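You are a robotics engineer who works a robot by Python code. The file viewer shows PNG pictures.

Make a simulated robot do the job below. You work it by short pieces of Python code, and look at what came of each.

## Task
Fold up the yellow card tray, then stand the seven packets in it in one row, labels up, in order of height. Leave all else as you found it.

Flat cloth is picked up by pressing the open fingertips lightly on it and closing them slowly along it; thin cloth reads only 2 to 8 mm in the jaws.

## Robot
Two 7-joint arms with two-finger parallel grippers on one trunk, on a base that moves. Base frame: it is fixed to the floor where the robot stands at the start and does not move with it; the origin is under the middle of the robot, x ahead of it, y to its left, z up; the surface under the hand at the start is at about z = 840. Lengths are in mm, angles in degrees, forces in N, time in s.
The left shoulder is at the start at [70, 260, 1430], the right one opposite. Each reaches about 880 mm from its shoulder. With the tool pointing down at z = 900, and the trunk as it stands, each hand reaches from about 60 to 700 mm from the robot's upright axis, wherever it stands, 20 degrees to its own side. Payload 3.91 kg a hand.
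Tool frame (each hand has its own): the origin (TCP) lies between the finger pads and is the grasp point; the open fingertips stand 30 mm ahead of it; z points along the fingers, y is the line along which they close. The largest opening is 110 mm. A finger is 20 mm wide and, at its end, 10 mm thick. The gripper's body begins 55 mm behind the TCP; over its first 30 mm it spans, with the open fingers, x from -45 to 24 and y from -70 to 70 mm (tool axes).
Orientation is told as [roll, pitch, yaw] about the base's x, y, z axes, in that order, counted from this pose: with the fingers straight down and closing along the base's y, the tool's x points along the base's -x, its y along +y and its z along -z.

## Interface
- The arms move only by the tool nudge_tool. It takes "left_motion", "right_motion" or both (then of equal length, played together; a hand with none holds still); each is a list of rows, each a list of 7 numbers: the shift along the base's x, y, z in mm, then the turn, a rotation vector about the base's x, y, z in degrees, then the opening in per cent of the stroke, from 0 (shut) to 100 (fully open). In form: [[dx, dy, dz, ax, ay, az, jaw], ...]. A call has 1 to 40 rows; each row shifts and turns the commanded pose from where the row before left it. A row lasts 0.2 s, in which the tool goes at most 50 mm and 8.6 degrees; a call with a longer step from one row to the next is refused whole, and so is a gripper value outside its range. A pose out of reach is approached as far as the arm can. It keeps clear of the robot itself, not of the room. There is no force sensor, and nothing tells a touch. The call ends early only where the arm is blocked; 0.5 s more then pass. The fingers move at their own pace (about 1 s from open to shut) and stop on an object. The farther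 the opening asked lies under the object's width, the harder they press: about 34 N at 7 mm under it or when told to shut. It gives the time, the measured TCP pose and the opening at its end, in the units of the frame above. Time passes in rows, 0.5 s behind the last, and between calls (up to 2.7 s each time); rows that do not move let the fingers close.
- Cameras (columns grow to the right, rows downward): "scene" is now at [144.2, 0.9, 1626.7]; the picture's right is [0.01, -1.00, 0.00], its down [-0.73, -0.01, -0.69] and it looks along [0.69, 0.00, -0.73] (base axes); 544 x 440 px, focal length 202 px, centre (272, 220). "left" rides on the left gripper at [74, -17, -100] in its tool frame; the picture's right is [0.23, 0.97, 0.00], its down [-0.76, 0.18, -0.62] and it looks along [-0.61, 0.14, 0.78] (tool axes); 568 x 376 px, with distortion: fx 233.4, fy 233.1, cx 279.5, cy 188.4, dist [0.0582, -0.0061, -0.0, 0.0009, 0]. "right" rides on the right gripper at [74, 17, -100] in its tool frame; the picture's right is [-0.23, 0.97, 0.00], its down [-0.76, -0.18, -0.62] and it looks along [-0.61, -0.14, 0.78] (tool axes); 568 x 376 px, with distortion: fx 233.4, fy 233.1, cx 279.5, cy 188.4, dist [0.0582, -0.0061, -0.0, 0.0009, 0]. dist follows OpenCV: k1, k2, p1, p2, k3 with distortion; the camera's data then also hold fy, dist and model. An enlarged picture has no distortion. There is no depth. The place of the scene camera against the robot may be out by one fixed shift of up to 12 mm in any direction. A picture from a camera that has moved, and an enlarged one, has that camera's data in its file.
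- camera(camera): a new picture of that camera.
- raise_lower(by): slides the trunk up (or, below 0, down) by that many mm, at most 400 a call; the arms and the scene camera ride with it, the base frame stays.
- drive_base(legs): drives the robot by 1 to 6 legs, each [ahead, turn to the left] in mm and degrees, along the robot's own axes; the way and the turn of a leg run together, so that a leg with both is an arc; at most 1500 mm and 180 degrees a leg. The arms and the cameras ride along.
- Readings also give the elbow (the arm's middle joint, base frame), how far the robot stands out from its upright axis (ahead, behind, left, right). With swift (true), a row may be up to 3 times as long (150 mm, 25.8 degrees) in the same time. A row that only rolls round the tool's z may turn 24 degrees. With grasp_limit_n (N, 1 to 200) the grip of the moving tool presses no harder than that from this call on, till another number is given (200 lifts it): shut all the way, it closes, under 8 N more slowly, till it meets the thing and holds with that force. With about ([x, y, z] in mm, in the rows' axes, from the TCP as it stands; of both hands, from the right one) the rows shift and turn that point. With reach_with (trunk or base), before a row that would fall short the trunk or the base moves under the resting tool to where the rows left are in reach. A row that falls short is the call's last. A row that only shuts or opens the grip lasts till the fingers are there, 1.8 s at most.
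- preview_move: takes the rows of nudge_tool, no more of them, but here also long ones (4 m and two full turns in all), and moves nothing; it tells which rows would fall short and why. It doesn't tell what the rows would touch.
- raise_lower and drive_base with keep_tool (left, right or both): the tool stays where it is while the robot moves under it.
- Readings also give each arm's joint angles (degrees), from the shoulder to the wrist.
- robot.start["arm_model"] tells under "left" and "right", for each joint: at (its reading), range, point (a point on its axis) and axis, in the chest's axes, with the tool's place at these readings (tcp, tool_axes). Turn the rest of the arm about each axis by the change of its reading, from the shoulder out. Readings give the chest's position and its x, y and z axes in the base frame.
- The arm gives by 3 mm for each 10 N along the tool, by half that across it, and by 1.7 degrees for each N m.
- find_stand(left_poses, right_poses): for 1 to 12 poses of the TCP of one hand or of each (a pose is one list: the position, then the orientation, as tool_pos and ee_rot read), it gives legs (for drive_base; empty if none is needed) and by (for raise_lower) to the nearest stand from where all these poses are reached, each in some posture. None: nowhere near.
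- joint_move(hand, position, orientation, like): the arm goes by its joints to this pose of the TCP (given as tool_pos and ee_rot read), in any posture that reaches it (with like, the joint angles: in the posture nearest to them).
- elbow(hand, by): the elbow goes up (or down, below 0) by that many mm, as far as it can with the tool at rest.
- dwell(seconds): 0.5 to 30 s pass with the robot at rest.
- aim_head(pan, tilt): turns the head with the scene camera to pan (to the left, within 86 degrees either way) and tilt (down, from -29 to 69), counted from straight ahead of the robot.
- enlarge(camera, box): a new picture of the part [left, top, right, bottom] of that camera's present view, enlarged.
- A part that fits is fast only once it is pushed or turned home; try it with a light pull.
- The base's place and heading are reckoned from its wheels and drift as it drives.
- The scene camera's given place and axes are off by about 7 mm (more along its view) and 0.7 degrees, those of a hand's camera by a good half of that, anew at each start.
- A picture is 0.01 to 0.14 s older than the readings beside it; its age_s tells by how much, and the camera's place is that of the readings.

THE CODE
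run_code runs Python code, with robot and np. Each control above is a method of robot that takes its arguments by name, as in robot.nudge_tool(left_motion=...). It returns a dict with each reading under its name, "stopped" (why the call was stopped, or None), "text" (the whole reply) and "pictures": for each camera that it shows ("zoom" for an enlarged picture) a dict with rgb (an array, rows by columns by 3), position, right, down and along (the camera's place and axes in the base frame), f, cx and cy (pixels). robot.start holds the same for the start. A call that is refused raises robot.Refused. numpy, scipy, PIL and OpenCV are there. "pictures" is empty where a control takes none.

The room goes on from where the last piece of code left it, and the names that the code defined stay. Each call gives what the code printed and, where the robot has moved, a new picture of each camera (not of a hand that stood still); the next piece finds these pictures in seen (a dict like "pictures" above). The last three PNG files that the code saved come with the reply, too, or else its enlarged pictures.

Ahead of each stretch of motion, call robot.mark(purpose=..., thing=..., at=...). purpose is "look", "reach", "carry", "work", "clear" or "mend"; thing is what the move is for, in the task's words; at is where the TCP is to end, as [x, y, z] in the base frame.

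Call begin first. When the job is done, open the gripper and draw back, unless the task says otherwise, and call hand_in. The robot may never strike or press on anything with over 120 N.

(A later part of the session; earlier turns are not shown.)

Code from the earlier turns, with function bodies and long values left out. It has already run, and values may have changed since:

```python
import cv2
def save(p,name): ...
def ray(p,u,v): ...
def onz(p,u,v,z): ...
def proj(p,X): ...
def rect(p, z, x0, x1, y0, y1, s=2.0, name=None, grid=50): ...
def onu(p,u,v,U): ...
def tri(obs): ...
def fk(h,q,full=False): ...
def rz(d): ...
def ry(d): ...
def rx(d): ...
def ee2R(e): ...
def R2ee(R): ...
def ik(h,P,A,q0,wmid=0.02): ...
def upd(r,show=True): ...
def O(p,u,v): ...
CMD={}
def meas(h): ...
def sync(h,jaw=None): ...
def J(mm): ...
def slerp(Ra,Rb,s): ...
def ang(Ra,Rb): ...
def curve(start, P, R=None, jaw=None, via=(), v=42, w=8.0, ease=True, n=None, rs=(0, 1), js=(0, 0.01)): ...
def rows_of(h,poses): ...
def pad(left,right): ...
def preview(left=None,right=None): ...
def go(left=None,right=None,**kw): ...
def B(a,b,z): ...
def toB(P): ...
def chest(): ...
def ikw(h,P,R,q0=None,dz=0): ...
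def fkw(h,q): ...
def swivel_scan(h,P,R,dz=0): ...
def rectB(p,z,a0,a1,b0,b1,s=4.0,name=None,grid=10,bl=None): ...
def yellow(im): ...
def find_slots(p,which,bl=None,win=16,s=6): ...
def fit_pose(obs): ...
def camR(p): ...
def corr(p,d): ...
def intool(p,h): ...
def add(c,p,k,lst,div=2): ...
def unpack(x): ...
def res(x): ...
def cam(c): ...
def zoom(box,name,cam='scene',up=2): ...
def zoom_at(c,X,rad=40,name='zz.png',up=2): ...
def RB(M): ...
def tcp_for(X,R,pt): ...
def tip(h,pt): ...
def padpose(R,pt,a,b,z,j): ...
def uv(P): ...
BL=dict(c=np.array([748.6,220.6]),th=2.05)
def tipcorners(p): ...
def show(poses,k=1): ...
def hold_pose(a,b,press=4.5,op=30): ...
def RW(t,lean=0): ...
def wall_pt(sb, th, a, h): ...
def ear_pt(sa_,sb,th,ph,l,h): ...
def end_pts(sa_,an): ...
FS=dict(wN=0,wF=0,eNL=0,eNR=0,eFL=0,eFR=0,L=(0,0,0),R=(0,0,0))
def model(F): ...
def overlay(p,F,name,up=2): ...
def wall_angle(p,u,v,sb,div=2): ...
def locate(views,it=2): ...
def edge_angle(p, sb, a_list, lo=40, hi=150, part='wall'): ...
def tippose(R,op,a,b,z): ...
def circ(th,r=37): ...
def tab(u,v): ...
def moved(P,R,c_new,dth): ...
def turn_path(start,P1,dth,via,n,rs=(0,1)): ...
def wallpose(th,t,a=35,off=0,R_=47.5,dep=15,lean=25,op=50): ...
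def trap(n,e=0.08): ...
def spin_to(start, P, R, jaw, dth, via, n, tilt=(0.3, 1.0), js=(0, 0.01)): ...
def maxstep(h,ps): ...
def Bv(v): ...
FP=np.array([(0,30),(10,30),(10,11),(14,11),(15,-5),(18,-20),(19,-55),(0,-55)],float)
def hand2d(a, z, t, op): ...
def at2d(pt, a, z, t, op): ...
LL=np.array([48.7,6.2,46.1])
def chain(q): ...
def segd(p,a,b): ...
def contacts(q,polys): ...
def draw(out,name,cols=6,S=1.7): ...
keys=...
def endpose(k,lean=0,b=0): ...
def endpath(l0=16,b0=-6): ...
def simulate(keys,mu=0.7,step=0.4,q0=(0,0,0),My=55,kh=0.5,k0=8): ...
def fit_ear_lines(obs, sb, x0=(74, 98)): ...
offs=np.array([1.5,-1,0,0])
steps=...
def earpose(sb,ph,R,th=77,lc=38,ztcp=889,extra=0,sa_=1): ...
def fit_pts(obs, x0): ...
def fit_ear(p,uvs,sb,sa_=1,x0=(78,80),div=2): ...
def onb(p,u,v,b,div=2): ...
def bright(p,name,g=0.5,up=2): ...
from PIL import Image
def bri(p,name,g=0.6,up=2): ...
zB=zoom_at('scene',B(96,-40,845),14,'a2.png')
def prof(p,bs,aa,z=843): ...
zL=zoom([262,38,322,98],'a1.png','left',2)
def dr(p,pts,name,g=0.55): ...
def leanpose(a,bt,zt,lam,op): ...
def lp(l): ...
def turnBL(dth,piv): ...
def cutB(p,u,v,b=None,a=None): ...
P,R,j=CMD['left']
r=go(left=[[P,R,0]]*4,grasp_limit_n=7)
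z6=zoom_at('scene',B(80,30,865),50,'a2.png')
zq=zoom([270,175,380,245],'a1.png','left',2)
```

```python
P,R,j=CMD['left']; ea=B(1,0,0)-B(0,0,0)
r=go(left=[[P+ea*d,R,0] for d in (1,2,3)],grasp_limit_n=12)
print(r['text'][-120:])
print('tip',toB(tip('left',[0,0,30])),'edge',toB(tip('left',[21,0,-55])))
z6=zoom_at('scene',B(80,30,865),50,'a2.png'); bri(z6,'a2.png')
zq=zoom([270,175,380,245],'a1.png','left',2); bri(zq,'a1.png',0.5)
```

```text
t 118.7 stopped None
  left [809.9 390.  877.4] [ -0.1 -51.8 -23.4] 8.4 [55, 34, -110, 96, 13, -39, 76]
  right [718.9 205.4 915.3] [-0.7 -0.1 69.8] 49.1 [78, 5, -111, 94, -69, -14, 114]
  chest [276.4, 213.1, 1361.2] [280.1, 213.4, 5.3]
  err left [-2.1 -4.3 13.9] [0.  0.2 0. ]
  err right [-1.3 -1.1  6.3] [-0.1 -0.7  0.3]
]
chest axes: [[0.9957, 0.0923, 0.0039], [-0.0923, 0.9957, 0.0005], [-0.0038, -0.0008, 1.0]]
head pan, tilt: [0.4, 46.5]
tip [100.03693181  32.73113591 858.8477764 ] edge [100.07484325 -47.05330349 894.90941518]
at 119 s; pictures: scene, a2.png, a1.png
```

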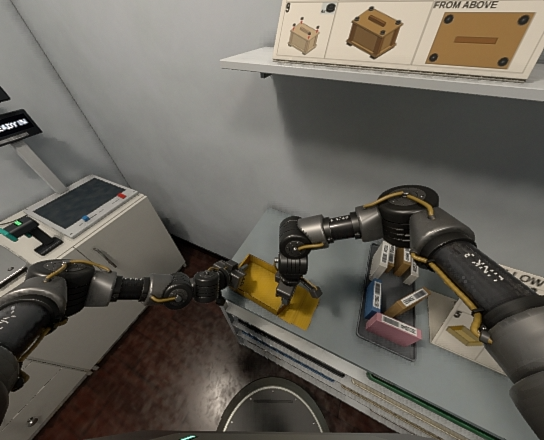

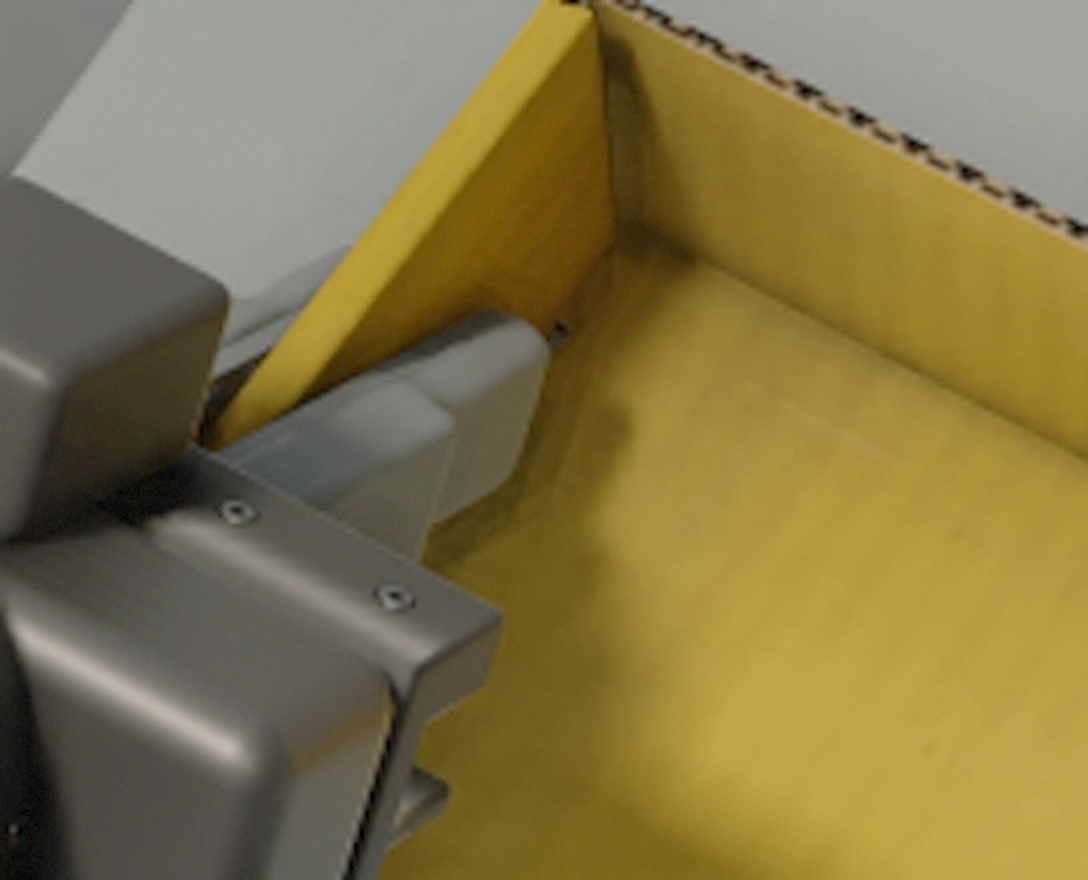

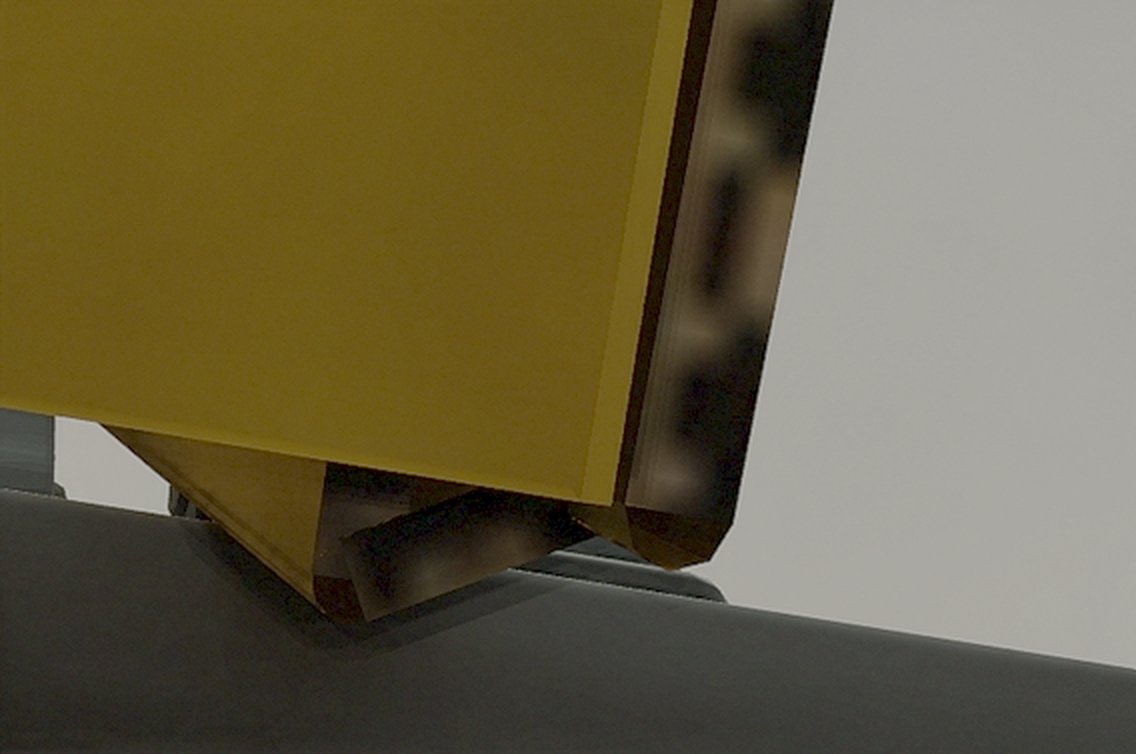

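```python
aa=np.arange(90,101,0.25)
for nm,p,bs in(('scene tab',zB,np.arange(-38,-24,0.5)),('scene nontab mid',zB,np.arange(-15,-8,0.5)),('scene nontab near',zB,np.arange(-52,-47,0.5)),('scene slot end',zB,np.arange(-44,-42,0.5))):
    pr_=prof(p,bs,aa)
    print(nm); print(' R',' '.join(f'{x:.0f}' for x in pr_[0])); print(' B',' '.join(f'{x:.0f}' for x in pr_[2]))
print(' a',' '.join(f'{x:.2f}' for x in aa))
# rectified picture of the near slot
A_,B_=np.meshgrid(np.arange(110,80,-0.05),np.arange(0,-60,-0.05))
def rimg(p):
    X=np.stack([BL0c[0]+0*A_,]*3,-1)
    c=np.array([756.54063198,303.93274738]); M=rz(-20.4793)[:2,:2]
    XY=c+np.stack([B_,A_],-1)@M.T; X=np.concatenate([XY,np.full(A_.shape+(1,),843.)],-1).reshape(-1,3)
    q=proj(p,X).reshape(A_.shape+(2,)).astype(np.float32)
    return cv2.remap(p['rgb'],q[...,0]-.5,q[...,1]-.5,cv2.INTER_CUBIC)
BL0c=[0]
im=np.concatenate([rimg(zB),rimg(zL)],1); Image.fromarray((255*(im/255.)**0.5).astype(np.uint8)).save('a3.png')
```

```text
scene tab
 R 33 33 33 32 31 29 26 23 21 19 18 18 17 17 19 23 27 31 35 38 41 44 46 48 50 51 53 55 56 57 57 57 57 57 58 58 59 60 61 61 61 61 61 61
 B 3 3 3 3 3 4 5 7 9 10 10 9 7 4 3 2 2 2 2 2 2 2 2 2 2 2 2 2 2 2 2 2 2 2 2 2 2 2 3 3 2 2 3 3
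scene nontab mid
 R 41 39 36 33 32 32 32 32 32 32 32 32 32 32 31 31 30 30 29 29 30 32 34 36 37 38 39 40 41 41 41 41 41 40 39 39 38 39 39 39 40 40 40 41
 B 7 7 7 7 8 8 9 9 10 10 10 10 10 11 10 10 10 10 10 9 9 9 9 10 9 8 8 7 7 7 7 7 7 6 6 6 6 5 5 4 4 3 3 3
scene nontab near
 R 19 18 16 15 13 12 11 12 12 13 13 15 19 26 32 35 37 39 41 43 45 47 49 51 53 55 55 55 56 56 57 57 58 59 60 60 61 61 61 60 60 60 60 61
 B 1 2 2 4 7 10 12 13 11 9 6 2 1 2 3 3 2 2 3 3 3 3 3 3 4 4 3 3 3 3 3 3 3 3 3 3 4 4 4 4 4 3 3 3
scene slot end
 R 21 19 18 16 15 15 14 14 13 14 14 14 14 18 25 31 36 38 40 41 43 45 47 48 49 50 51 52 54 55 55 55 57 58 59 60 60 61 61 61 61 61 61 61
 B 1 1 1 1 4 8 11 14 14 13 11 7 3 2 3 3 2 2 2 2 2 2 2 2 2 2 3 2 3 3 3 2 3 3 3 3 3 3 3 2 2 3 3 3
 a 90.00 90.25 90.50 90.75 91.00 91.25 91.50 91.75 92.00 92.25 92.50 92.75 93.00 93.25 93.50 93.75 94.00 94.25 94.50 94.75 95.00 95.25 95.50 95.75 96.00 96.25 96.50 96.75 97.00 97.25 97.50 97.75 98.00 98.25 98.50 98.75 99.00 99.25 99.50 99.75 100.00 100.25 100.50 100.75
at 119 s; pictures: a3.png
```

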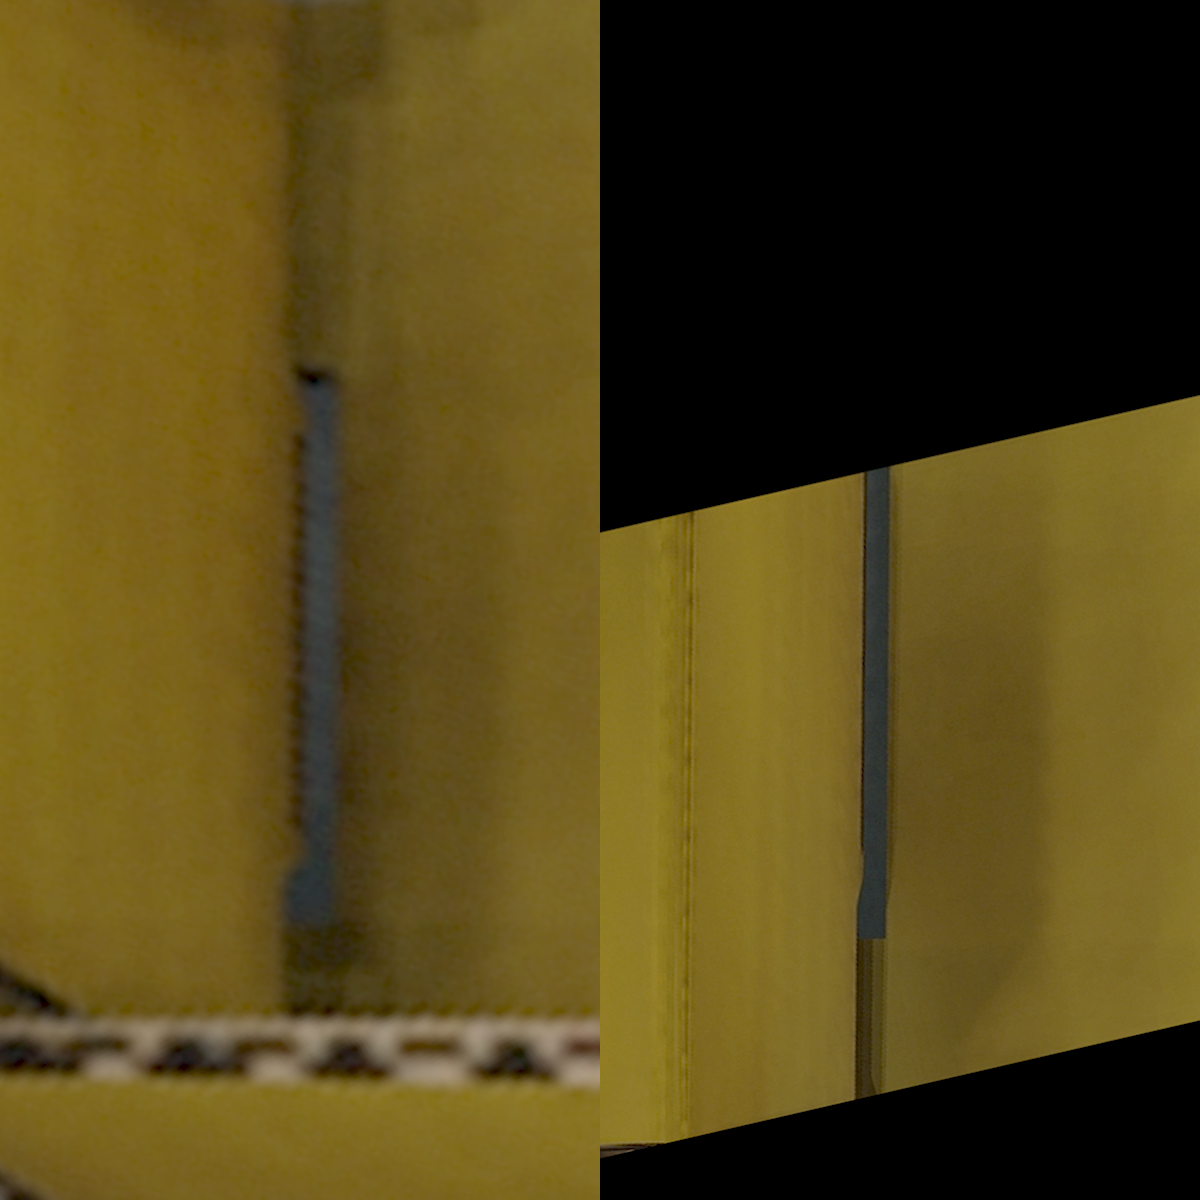

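```python
P,R,j=CMD['left']
r=go(left=[[P-ea*1,R,0],[P-ea*2,R,J(10.3)],[P-ea*2,R,J(10.3)],[P-ea*2,R,J(10.3)]],grasp_limit_n=14)
print(r['text'])
print('tip',toB(tip('left',[0,0,30])),'edge',toB(tip('left',[21,0,-55])))
z6=zoom_at('scene',B(80,30,865),50,'a2.png'); bri(z6,'a2.png')
zq=zoom([270,175,380,245],'a1.png','left',2); bri(zq,'a1.png',0.5)
```

```text
t 119.6 stopped None
  left [810.8 390.1 874.2] [ -0.6 -51.1 -23. ] 11.3 [55, 34, -110, 96, 12, -39, 77]
  right [718.8 205.4 914.9] [-0.5  0.  69.9] 48.4 [78, 5, -111, 94, -69, -14, 114]
  chest [276.9, 213.7, 1360.1] [280.1, 213.4, 5.3]
  err left [-0.4 -2.3 10.7] [0. 1. 0.]
  err right [-1.4 -1.1  5.9] [-0.2 -0.5  0.4]
time_s: 119.6
left_tool_pos: [810.8, 390.1, 874.2]
left_ee_rot: [-0.6, -51.1, -23.0]
left_opening: 11.3
left_joint angles: [54.6, 33.6, -109.7, 95.7, 12.2, -39.2, 77.3]
left_elbow: [571.7, 687.2, 1159.2]
right_tool_pos: [718.8, 205.4, 914.9]
right_ee_rot: [-0.5, 0.0, 69.9]
right_opening: 48.4
right_joint angles: [78.0, 4.9, -111.3, 93.8, -68.7, -13.7, 114.0]
right_elbow: [742.6, -8.2, 1268.3]
left joints allow a turn about the tool's z of: [270.0, -180.0]
trunk travel left (down, up): [-870.0, 70.0]
robot x, y, heading: [280.1, 213.4, 5.3]
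stands out: [577.0, 284.0, 523.0, 332.0]
chest position: [276.9, 213.7, 1360.1]
chest axes: [[0.9957, 0.0924, 0.003], [-0.0924, 0.9957, 0.0004], [-0.0029, -0.0007, 1.0]]
head pan, tilt: [0.4, 46.5]
tip [100.38811135  33.28888238 855.36214122] edge [100.61451356 -46.05005249 892.39296831]
at 120 s; pictures: scene, a2.png, a1.png
```

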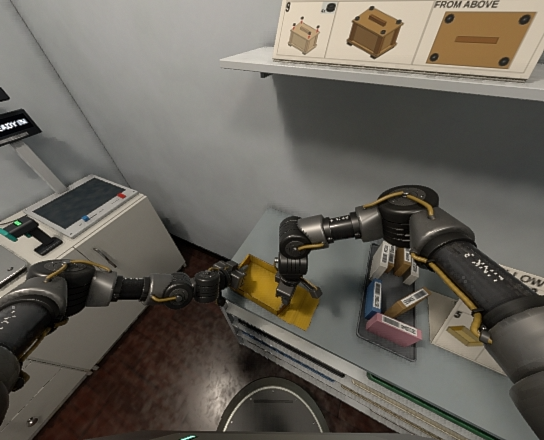

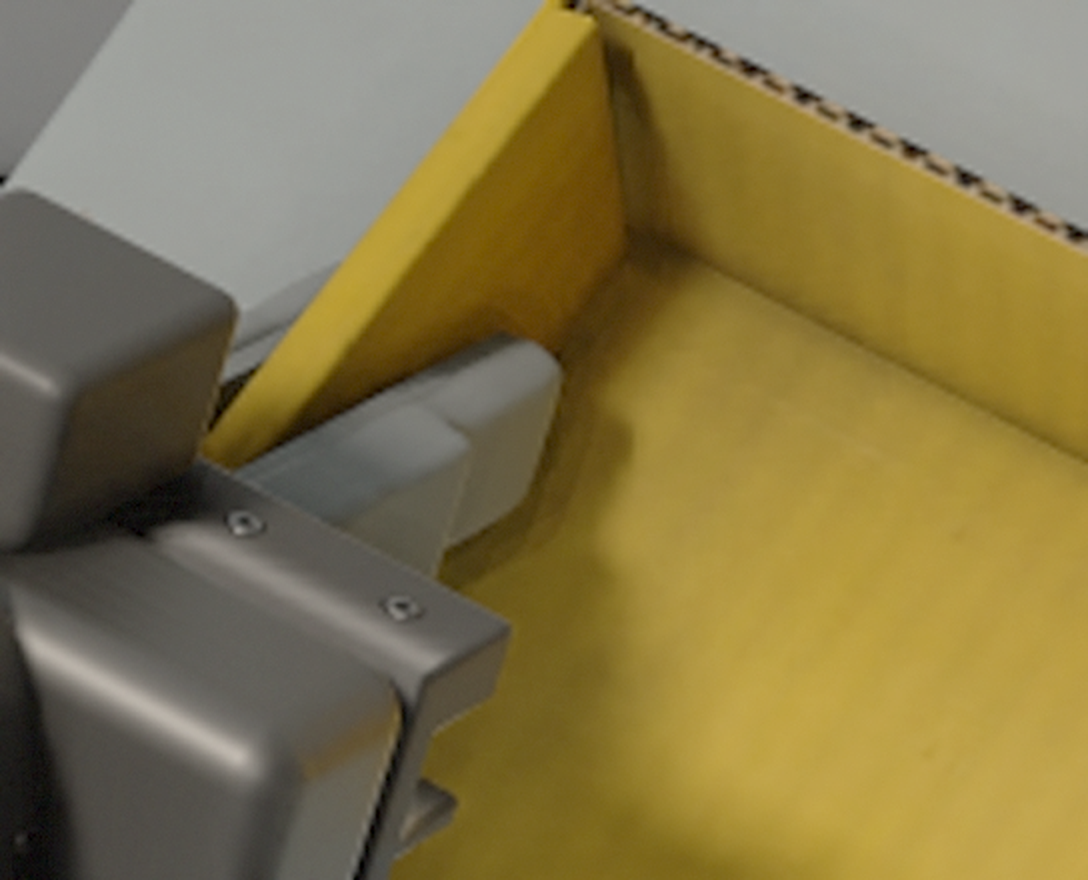

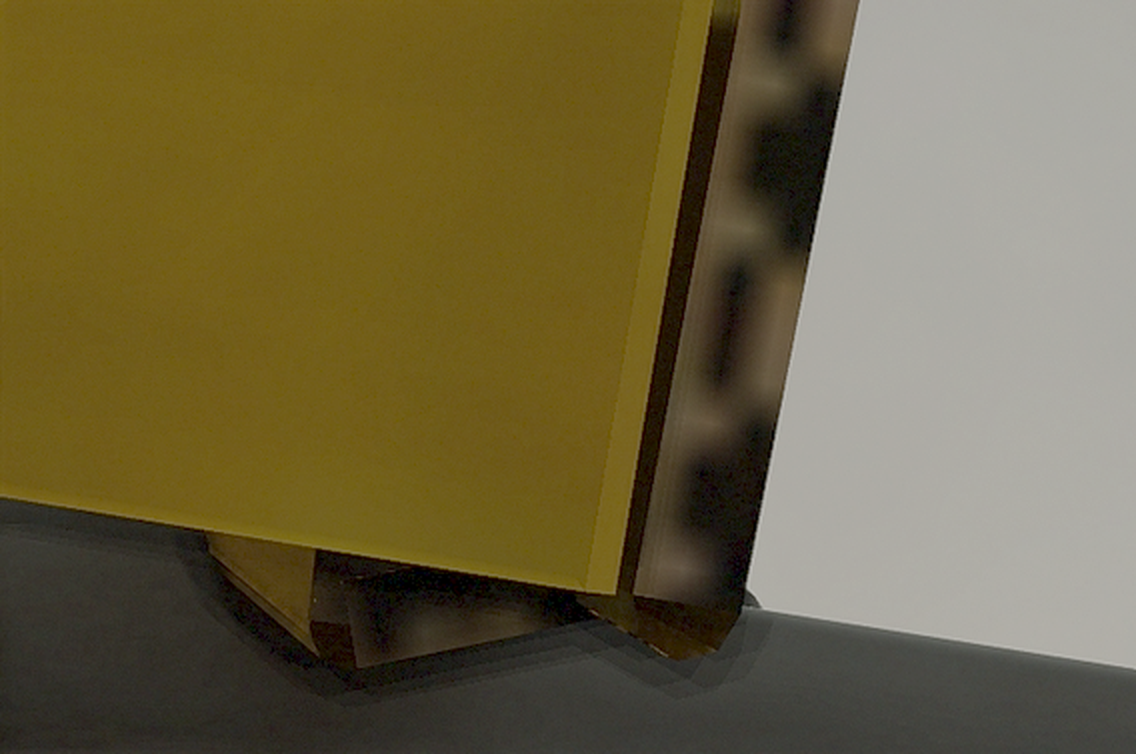

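```python
P,R,j=CMD['left']
r=go(left=[[P,R,0]]*4,grasp_limit_n=16)
print(r['text'][-300:]); print([k for k in r.keys()])
print('tip',toB(tip('left',[0,0,30])),'edge',toB(tip('left',[21,0,-55])))
z6=zoom_at('scene',B(80,30,865),50,'a2.png'); bri(z6,'a2.png')
zq=zoom([270,175,380,245],'a1.png','left',2); bri(zq,'a1.png',0.5)
```

```text
t 120.9 stopped None
  left [811.  390.4 874.2] [  0.3 -50.9 -23.7] 9.1 [55, 34, -110, 96, 12, -40, 77]
  right [718.8 205.4 915. ] [-0.5  0.1 69.9] 48.5 [78, 5, -111, 94, -69, -14, 114]
  chest [276.7, 214.0, 1360.2] [280.1, 213.4, 5.3]
  err left [-0.2 -2.  10.7] [0.6 0.9 0. ]
  err right [-1.4 -1.1  6. ] [-0.3 -0.4  0.4]
 [270.0, -180.0]
trunk travel left (down, up): [-870.0, 70.0]
robot x, y, heading: [280.1, 213.4, 5.3]
stands out: [576.0, 284.0, 522.0, 331.0]
chest position: [276.7, 214.0, 1360.2]
chest axes: [[0.9957, 0.0925, 0.0031], [-0.0925, 0.9957, 0.0002], [-0.003, -0.0005, 1.0]]
head pan, tilt: [0.4, 46.5]
['stopped', 'text', 'time_s', 'left_tool_pos', 'left_ee_rot', 'left_opening', 'left_joint angles', 'left_elbow', 'right_tool_pos', 'right_ee_rot', 'right_opening', 'right_joint angles', 'right_elbow', "left joints allow a turn about the tool's z of", 'trunk travel left (down, up)', 'robot x, y, heading', 'stands out', 'chest position', 'chest axes', 'head pan, tilt', 'pictures']
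tip [100.92920368  33.28647777 855.27998513] edge [100.78923486 -45.92188126 892.58971938]
at 121 s; pictures: scene, a2.png, a1.png
```

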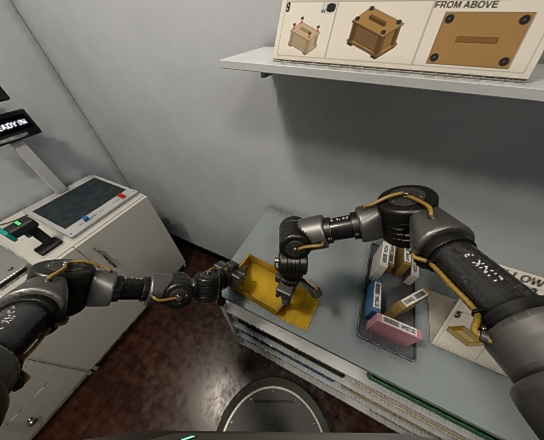

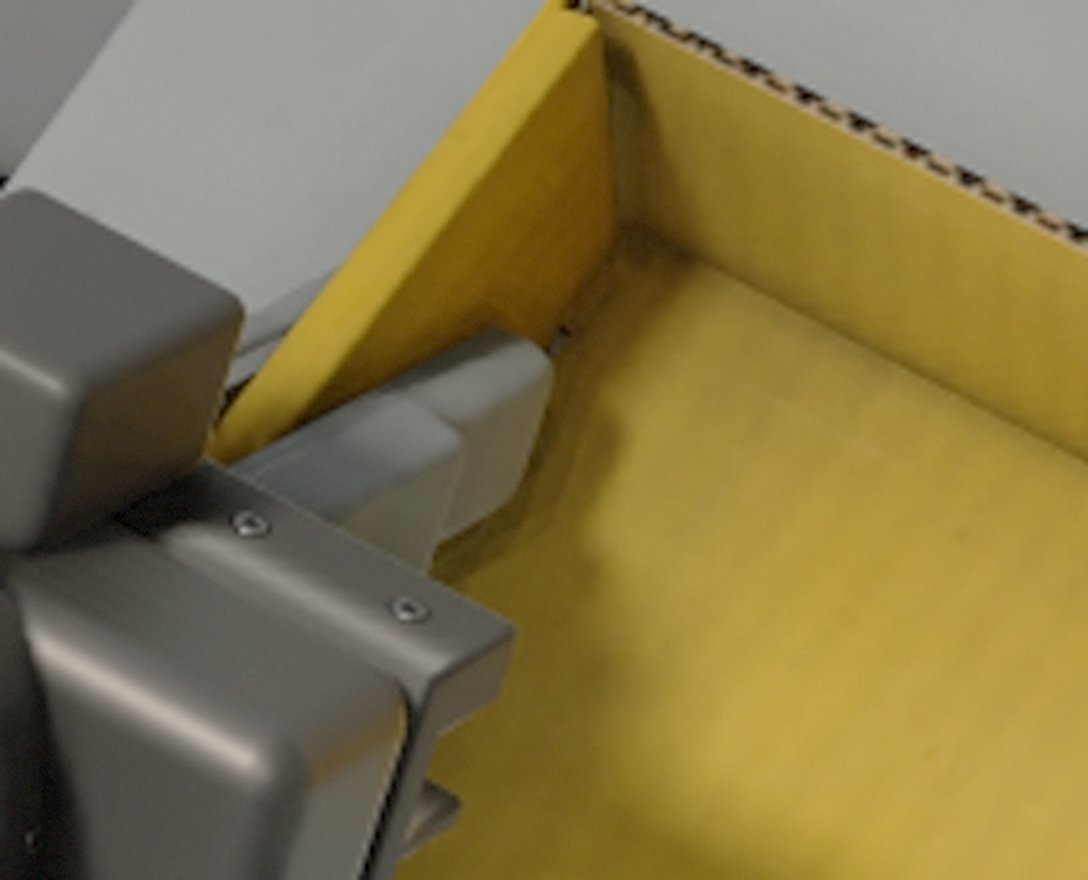

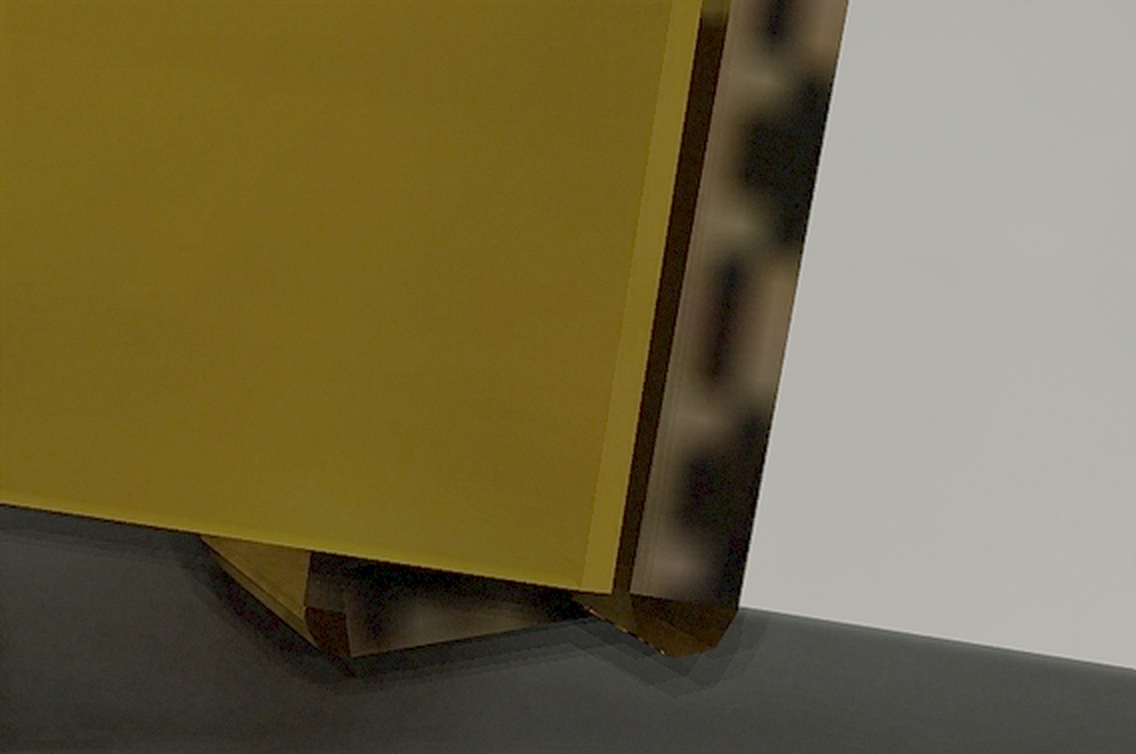

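```python
P,R,j=CMD['left']
r=go(left=[[P-[0,0,d],R,0] for d in (2,4,6,8)])
print(r['text'][-100:]); print([k for k in r.keys()][-3:])
print('tip',toB(tip('left',[0,0,30])),'edge',toB(tip('left',[21,0,-55])))
z6=zoom_at('scene',B(80,30,865),50,'a2.png'); bri(z6,'a2.png')
zq=zoom([270,175,380,245],'a1.png','left',2); bri(zq,'a1.png',0.5)
```

```text
t 121.9 stopped None
  left [811.  390.  873.9] [  0.4 -51.  -23.6] 9.7 [55, 33, -110, 95, 12, -40, 78]
  right [718.6 205.1 915.1] [-0.6  0.  69.9] 48.5 [78, 5, -111, 94, -69, -14, 114]
  chest [275.9, 213.8, 1361.2] [280.1, 213.4, 5.3]
  err left [-0.2 -2.4 18.4] [0.6 0.8 0.2]
  err right [-1.6 -1.4  6.1] [-0.2 -0.6  0.4]
57, 0.0926, 0.0042], [-0.0926, 0.9957, 0.0005], [-0.0041, -0.0008, 1.0]]
head pan, tilt: [0.4, 46.5]
['chest axes', 'head pan, tilt', 'pictures']
tip [100.65524567  33.47853966 855.02084835] edge [100.22881802 -45.7940596  892.19171283]
at 122 s; pictures: scene, a2.png, a1.png
```

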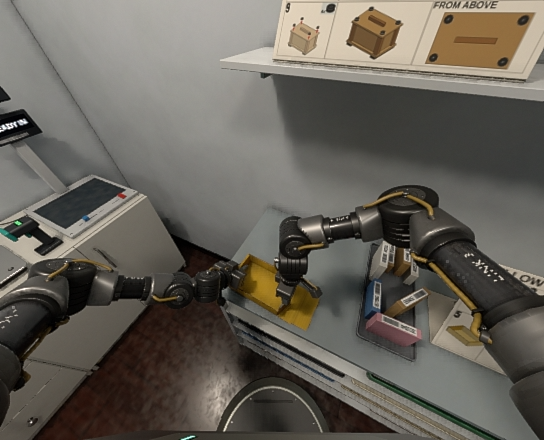

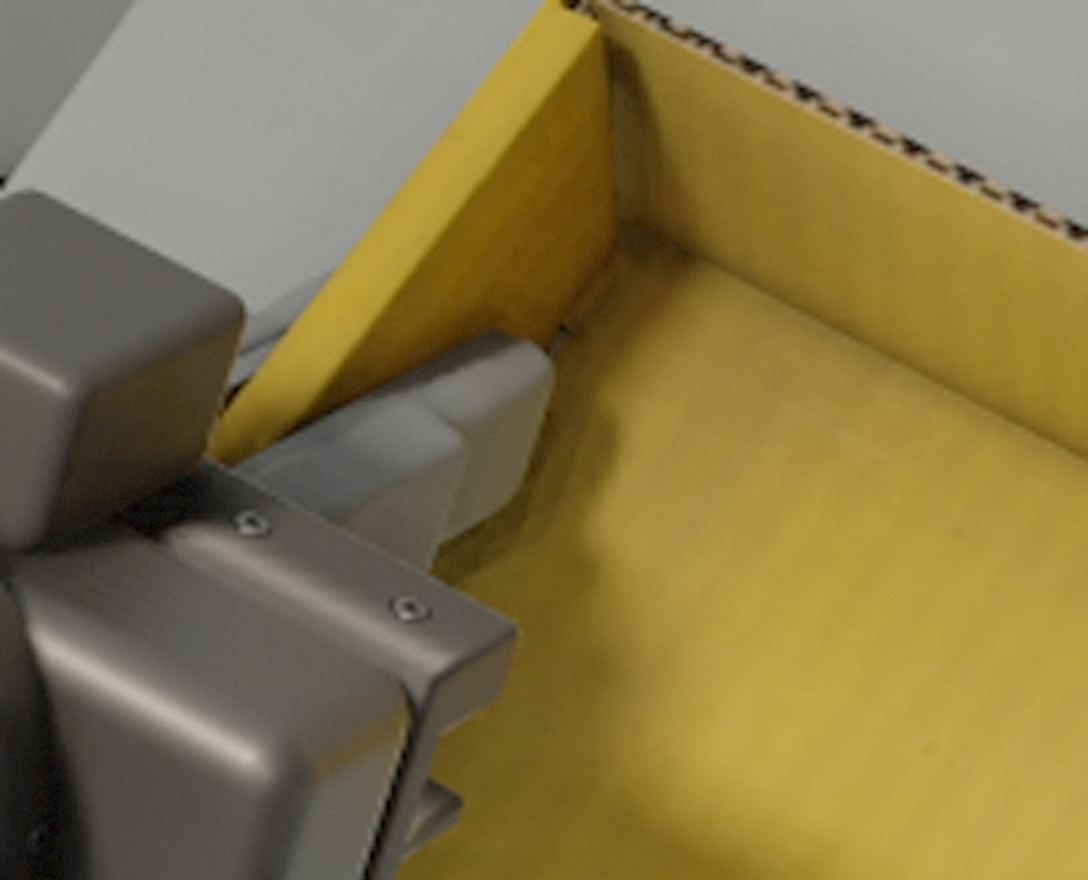

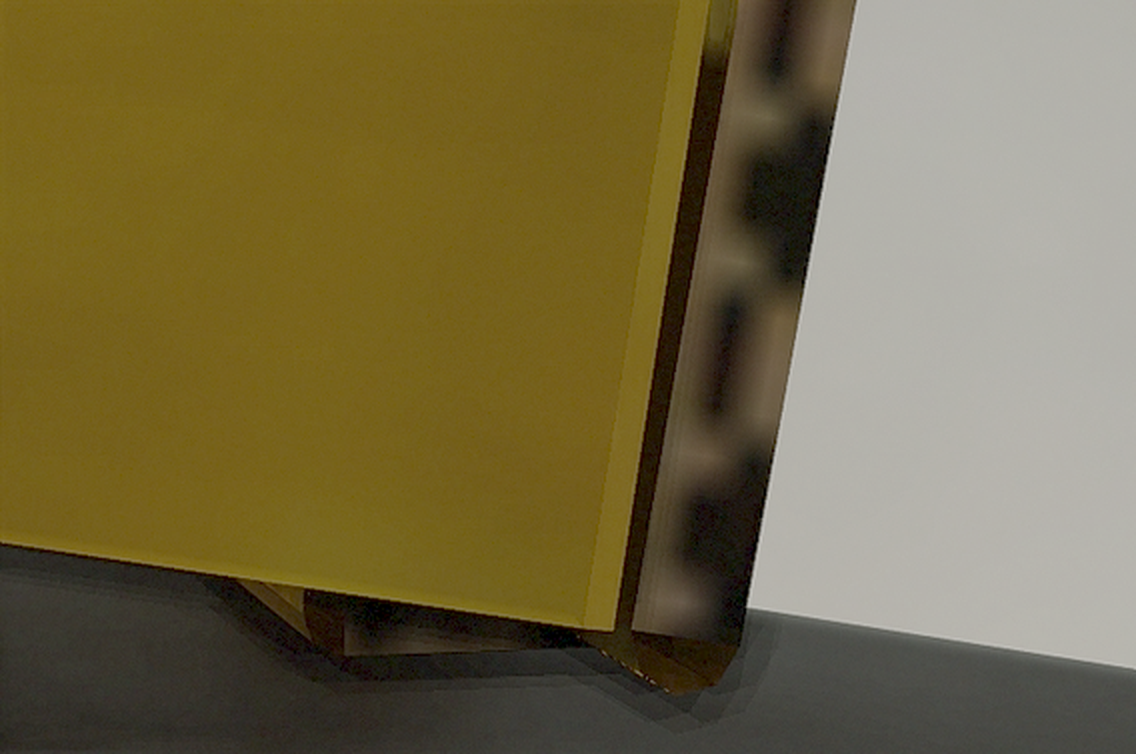

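```python
P,R,j=CMD['left']
r=go(left=[[P+[0,0,2],R,0],[P+[0,0,4],R,J(15)],[P+[0,0,4],R,J(15)],[P+[0,0,4],R,J(15)]])
zq=zoom([270,175,380,245],'a3.png','left',2); bri(zq,'a3.png',0.5)
print('edge',toB(tip('left',[21,0,-55])))
r=go(left=[[P+[0,0,d],R,J(15)] for d in (9,15,21,24)])
print(r['text'][-100:])
print('tip',toB(tip('left',[0,0,30])),'edge',toB(tip('left',[21,0,-55])))
z6=zoom_at('scene',B(80,30,865),50,'a2.png'); bri(z6,'a2.png')
zq=zoom([270,160,380,230],'a1.png','left',2); bri(zq,'a1.png',0.5)
```

```text
t 122.8 stopped None
  left [810.2 390.7 872.4] [  0.5 -50.6 -23.7] 15.2 [55, 33, -110, 95, 12, -40, 78]
  right [718.6 205.  915. ] [-0.5  0.1 69.9] 48.6 [78, 5, -111, 94, -69, -14, 114]
  chest [276.9, 212.9, 1359.9] [280.1, 213.4, 5.3]
  err left [-1.  -1.7 12.9] [0.8 1.2 0.2]
  err right [-1.6 -1.5  6. ] [-0.3 -0.4  0.4]
edge [100.55330389 -46.67781979 891.08144391]
t 124.7 stopped None
  left [812.2 392.3 880.1] [  0.6 -52.1 -23.9] 15.2 [56, 34, -111, 97, 14, -40, 76]
  right [718.9 205.4 914.9] [-0.2  0.3 70. ] 48.4 [78, 5, -111, 94, -69, -14, 114]
  chest [278.0, 214.6, 1358.7] [280.1, 213.4, 5.3]
  err left [ 1.  -0.1  0.6] [ 0.3 -0.2  0.1]
  err right [-1.3 -1.1  5.9] [-0.4 -0.1  0.5]
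57, 0.0924, 0.0014], [-0.0924, 0.9957, 0.0002], [-0.0014, -0.0003, 1.0]]
head pan, tilt: [0.4, 46.5]
tip [103.22293048  34.02151625 861.67245445] edge [102.92000773 -45.95132241 897.31306773]
at 125 s; pictures: scene, left, a3.png, a2.png, a1.png
```

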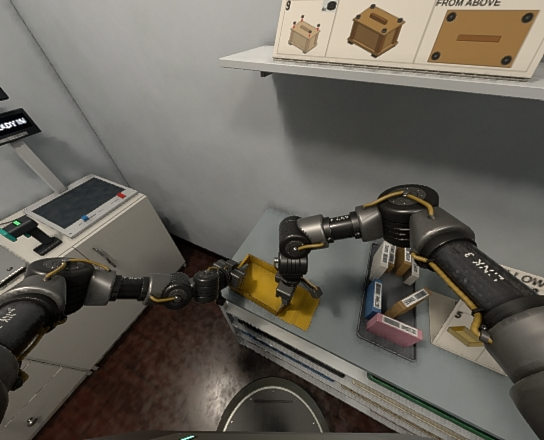

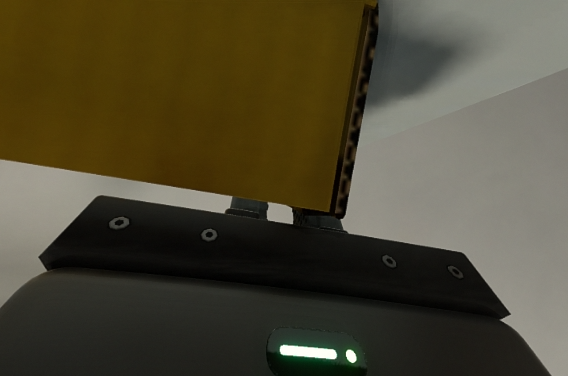

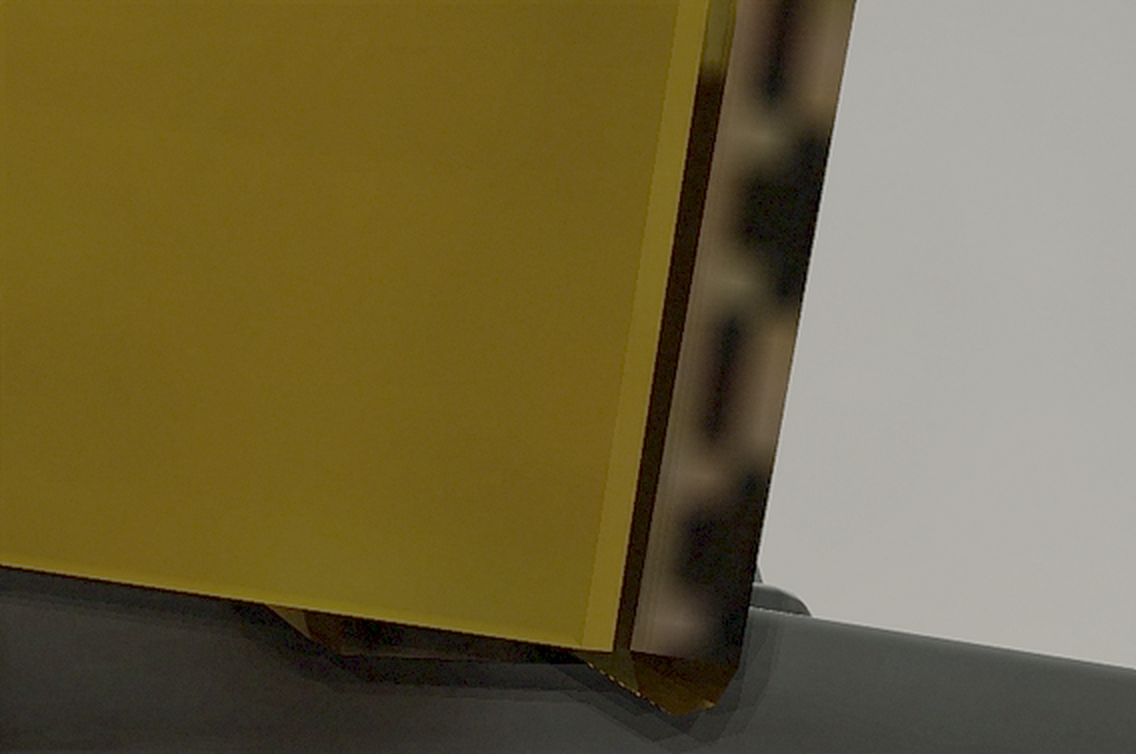

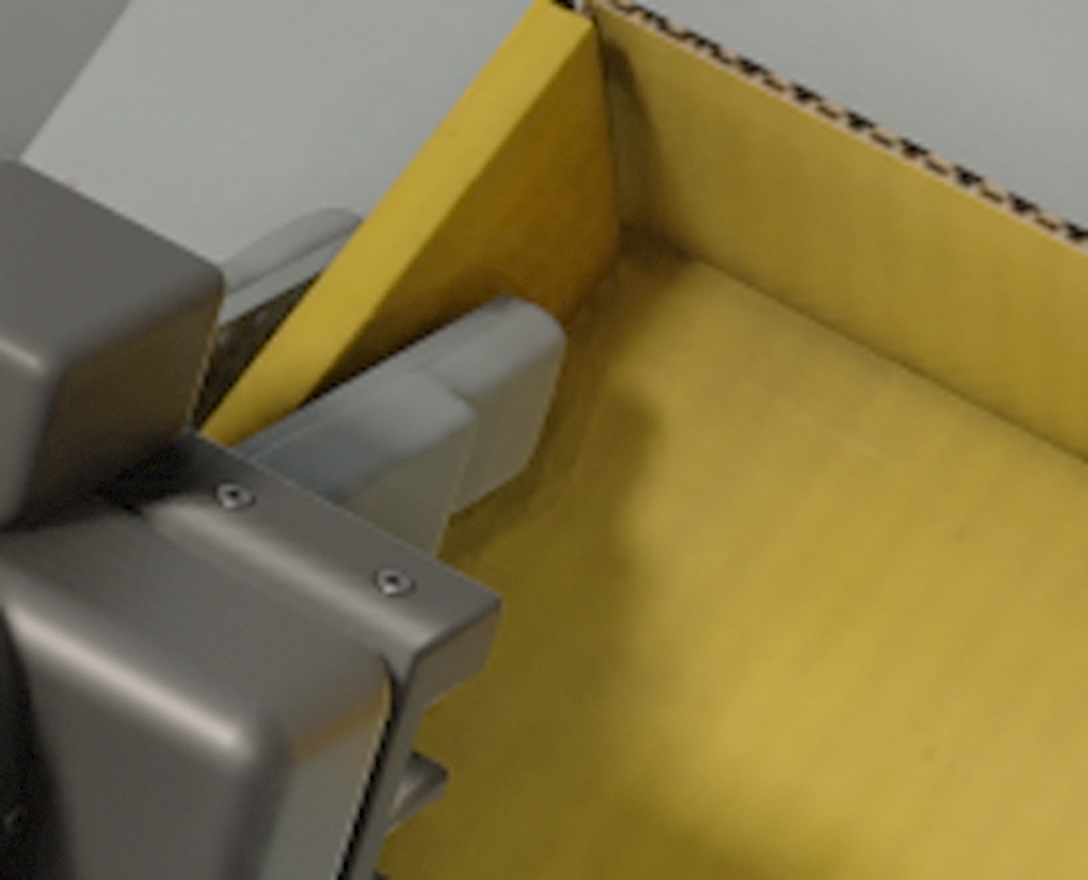

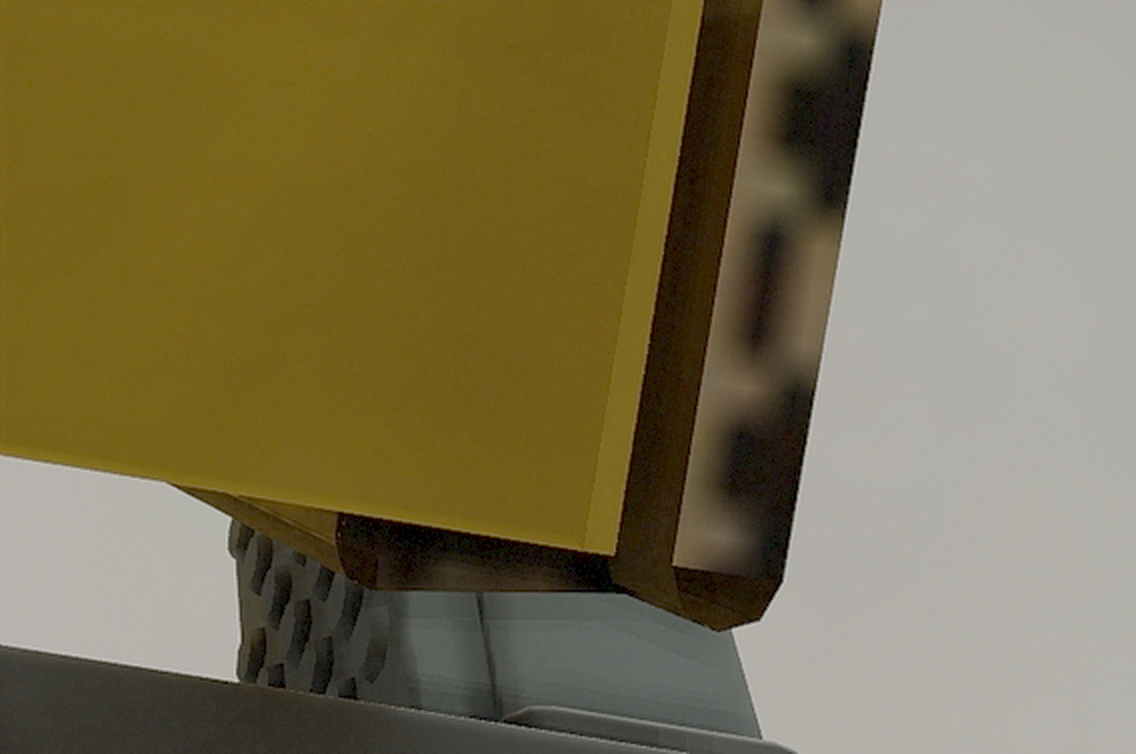

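```python
np.set_printoptions(suppress=True,linewidth=150)
print(np.round(np.array(keys),1)); print(steps); print(FP,LL,FS)
```

```text
[[238.4 830.9  40.   30. ]
 [234.4 840.9  40.   30. ]
 [232.4 854.9  40.   30. ]
 [228.4 869.9  40.   30. ]
 [219.3 885.6  39.   30. ]
 [204.2 898.2  38.   30. ]
 [186.  906.9  37.   30. ]
 [165.7 914.2  35.   30. ]
 [145.3 918.5  33.   30. ]
 [128.9 920.8  31.   30. ]
 [114.4 921.1  29.   30. ]
 [104.7 916.5  26.   30. ]
 [100.1 912.2  19.   30. ]
 [ 96.1 906.5  12.   30. ]
 [ 92.2 900.2   5.   30. ]
 [ 89.5 895.    0.   30. ]
 [ 94.5 891.    0.   20. ]
 [ 99.  887.    0.    9. ]]
[(27, 40.7, 881), (22, 37.5, 879.5), (17, 34.3, 878), (12.5, 31.1, 876), (8, 27.9, 873.5), (4, 24.7, 870.5), (1, 21.5, 867.5), (0, 18.3, 864.5), (0, 15.1, 862), (0, 11.9, 860)]
[[  0.  30.]
 [ 10.  30.]
 [ 10.  11.]
 [ 14.  11.]
 [ 15.  -5.]
 [ 18. -20.]
 [ 19. -55.]
 [  0. -55.]] [48.7  6.2 46.1] {'wN': 88, 'wF': 88, 'eNL': 89, 'eNR': np.float64(80.3), 'eFL': 89, 'eFR': np.float64(82.8), 'L': (87, 35, 100), 'R': (0, 0, 0)}
at 125 s; pictures: none, as the robot has not moved
```

```python
for nm in('k2','k3','k4','k5'): print(nm,np.round(np.array(globals()[nm]),1).tolist())
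print('offs',offs)
print('tray centre uv',uv(BL['c']),BL['th'])
zs=zoom([200,200,470,400],'a1.png','scene',2)
```

```text
k2 [[128.9, 920.8, 31.0, 30.0], [127.9, 930.8, 31.0, 30.0], [122.9, 940.8, 31.0, 30.0], [114.9, 938.8, 31.0, 30.0], [108.7, 933.5, 30.0, 30.0], [104.2, 926.8, 28.0, 30.0], [102.9, 921.5, 23.0, 30.0], [99.4, 915.1, 17.0, 30.0], [96.0, 909.3, 11.0, 30.0], [92.7, 903.2, 5.0, 30.0], [90.0, 897.0, 0.0, 30.0], [94.5, 892.0, 0.0, 20.0], [99.0, 887.0, 0.0, 9.0]]
k3 [[102.4, 918.1, 17.0, 30.0], [106.4, 921.6, 17.0, 30.0], [108.4, 924.1, 17.0, 30.0]]
k4 [[106.4, 925.3, 17.5, 30.0], [101.8, 921.5, 14.0, 30.0], [99.5, 916.9, 10.0, 30.0], [98.4, 912.3, 6.0, 30.0], [98.5, 907.2, 3.0, 30.0], [94.5, 902.0, 0.0, 23.0], [95.5, 896.0, 0.0, 19.0], [97.2, 891.0, 0.0, 14.5], [99.0, 888.0, 0.0, 9.0]]
k5 [[98.6, 912.4, 2.0, 23.0], [99.8, 923.6, 7.0, 30.0], [100.9, 924.8, 15.0, 37.0], [101.0, 923.2, 23.0, 44.0], [103.6, 921.0, 31.0, 44.0]]
offs [ 1.5 -1.   0.   0. ]
tray centre uv [ 94.5 166.8] -23.479311632330322
at 125 s; pictures: a1.png
```

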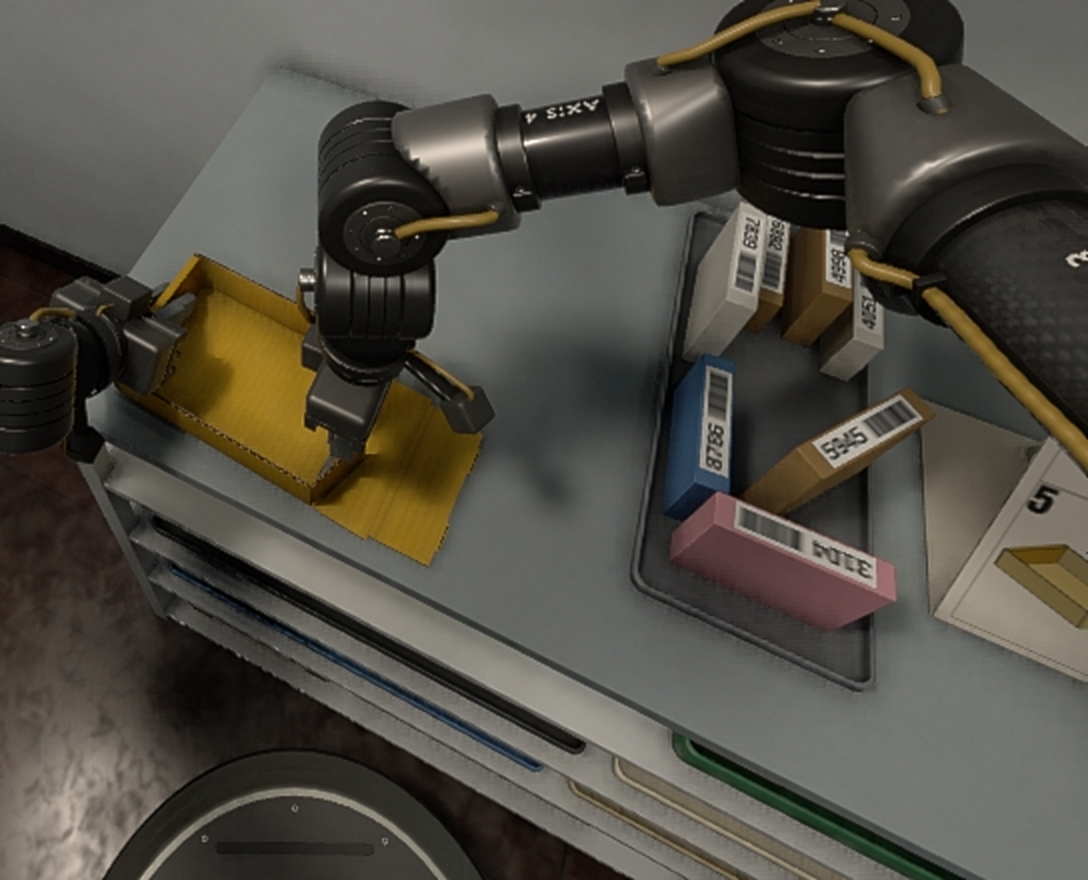

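```python
P,R,j=CMD['left']
robot.mark(purpose='work',thing='card tray: check that the left end holds',at=[float(x) for x in P-2.5*ea])
r=go(left=[[P-1.2*ea,R,J(24)],[P-2.5*ea,R,J(24)],[P-2.5*ea,R,J(24)]])
print('tip',toB(tip('left',[0,0,30])),'edge',toB(tip('left',[21,0,-55])))
z6=zoom_at('scene',B(80,30,865),50,'a2.png'); bri(z6,'a2.png')
zq=zoom([270,160,380,230],'a1.png','left',2); bri(zq,'a1.png',0.5)
print(r['text'])
```

```text
t 125.5 stopped None
  left [810.8 388.8 880.2] [  0.6 -52.2 -23.9] 24.2 [55, 34, -111, 97, 15, -41, 76]
  right [718.9 205.5 914.9] [-0.2  0.3 70. ] 48.4 [78, 5, -111, 94, -69, -14, 114]
  chest [278.0, 214.6, 1358.7] [280.1, 213.4, 5.3]
  err left [ 0.6 -1.3  0.7] [ 0.3 -0.3  0.1]
  err right [-1.3 -1.   5.9] [-0.4 -0.1  0.5]
tip [ 99.45469555  34.16401854 861.81379657] edge [ 99.15222863 -45.87090122 897.31478436]
time_s: 125.5
left_tool_pos: [810.8, 388.8, 880.2]
left_ee_rot: [0.6, -52.2, -23.9]
left_opening: 24.2
left_joint angles: [55.3, 33.6, -111.0, 96.9, 14.7, -40.6, 75.9]
left_elbow: [573.7, 689.6, 1164.0]
right_tool_pos: [718.9, 205.5, 914.9]
right_ee_rot: [-0.2, 0.3, 70.0]
right_opening: 48.4
right_joint angles: [78.1, 4.9, -111.3, 94.1, -69.0, -13.5, 114.3]
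right_elbow: [742.6, -8.2, 1268.3]
left joints allow a turn about the tool's z of: [270.0, -170.0]
trunk travel left (down, up): [-870.0, 70.0]
robot x, y, heading: [280.1, 213.4, 5.3]
stands out: [581.0, 284.0, 523.0, 331.0]
chest position: [278.0, 214.6, 1358.7]
chest axes: [[0.9957, 0.0924, 0.0014], [-0.0924, 0.9957, 0.0002], [-0.0014, -0.0003, 1.0]]
head pan, tilt: [0.4, 46.5]
at 126 s; pictures: scene, left, a2.png, a1.png
```

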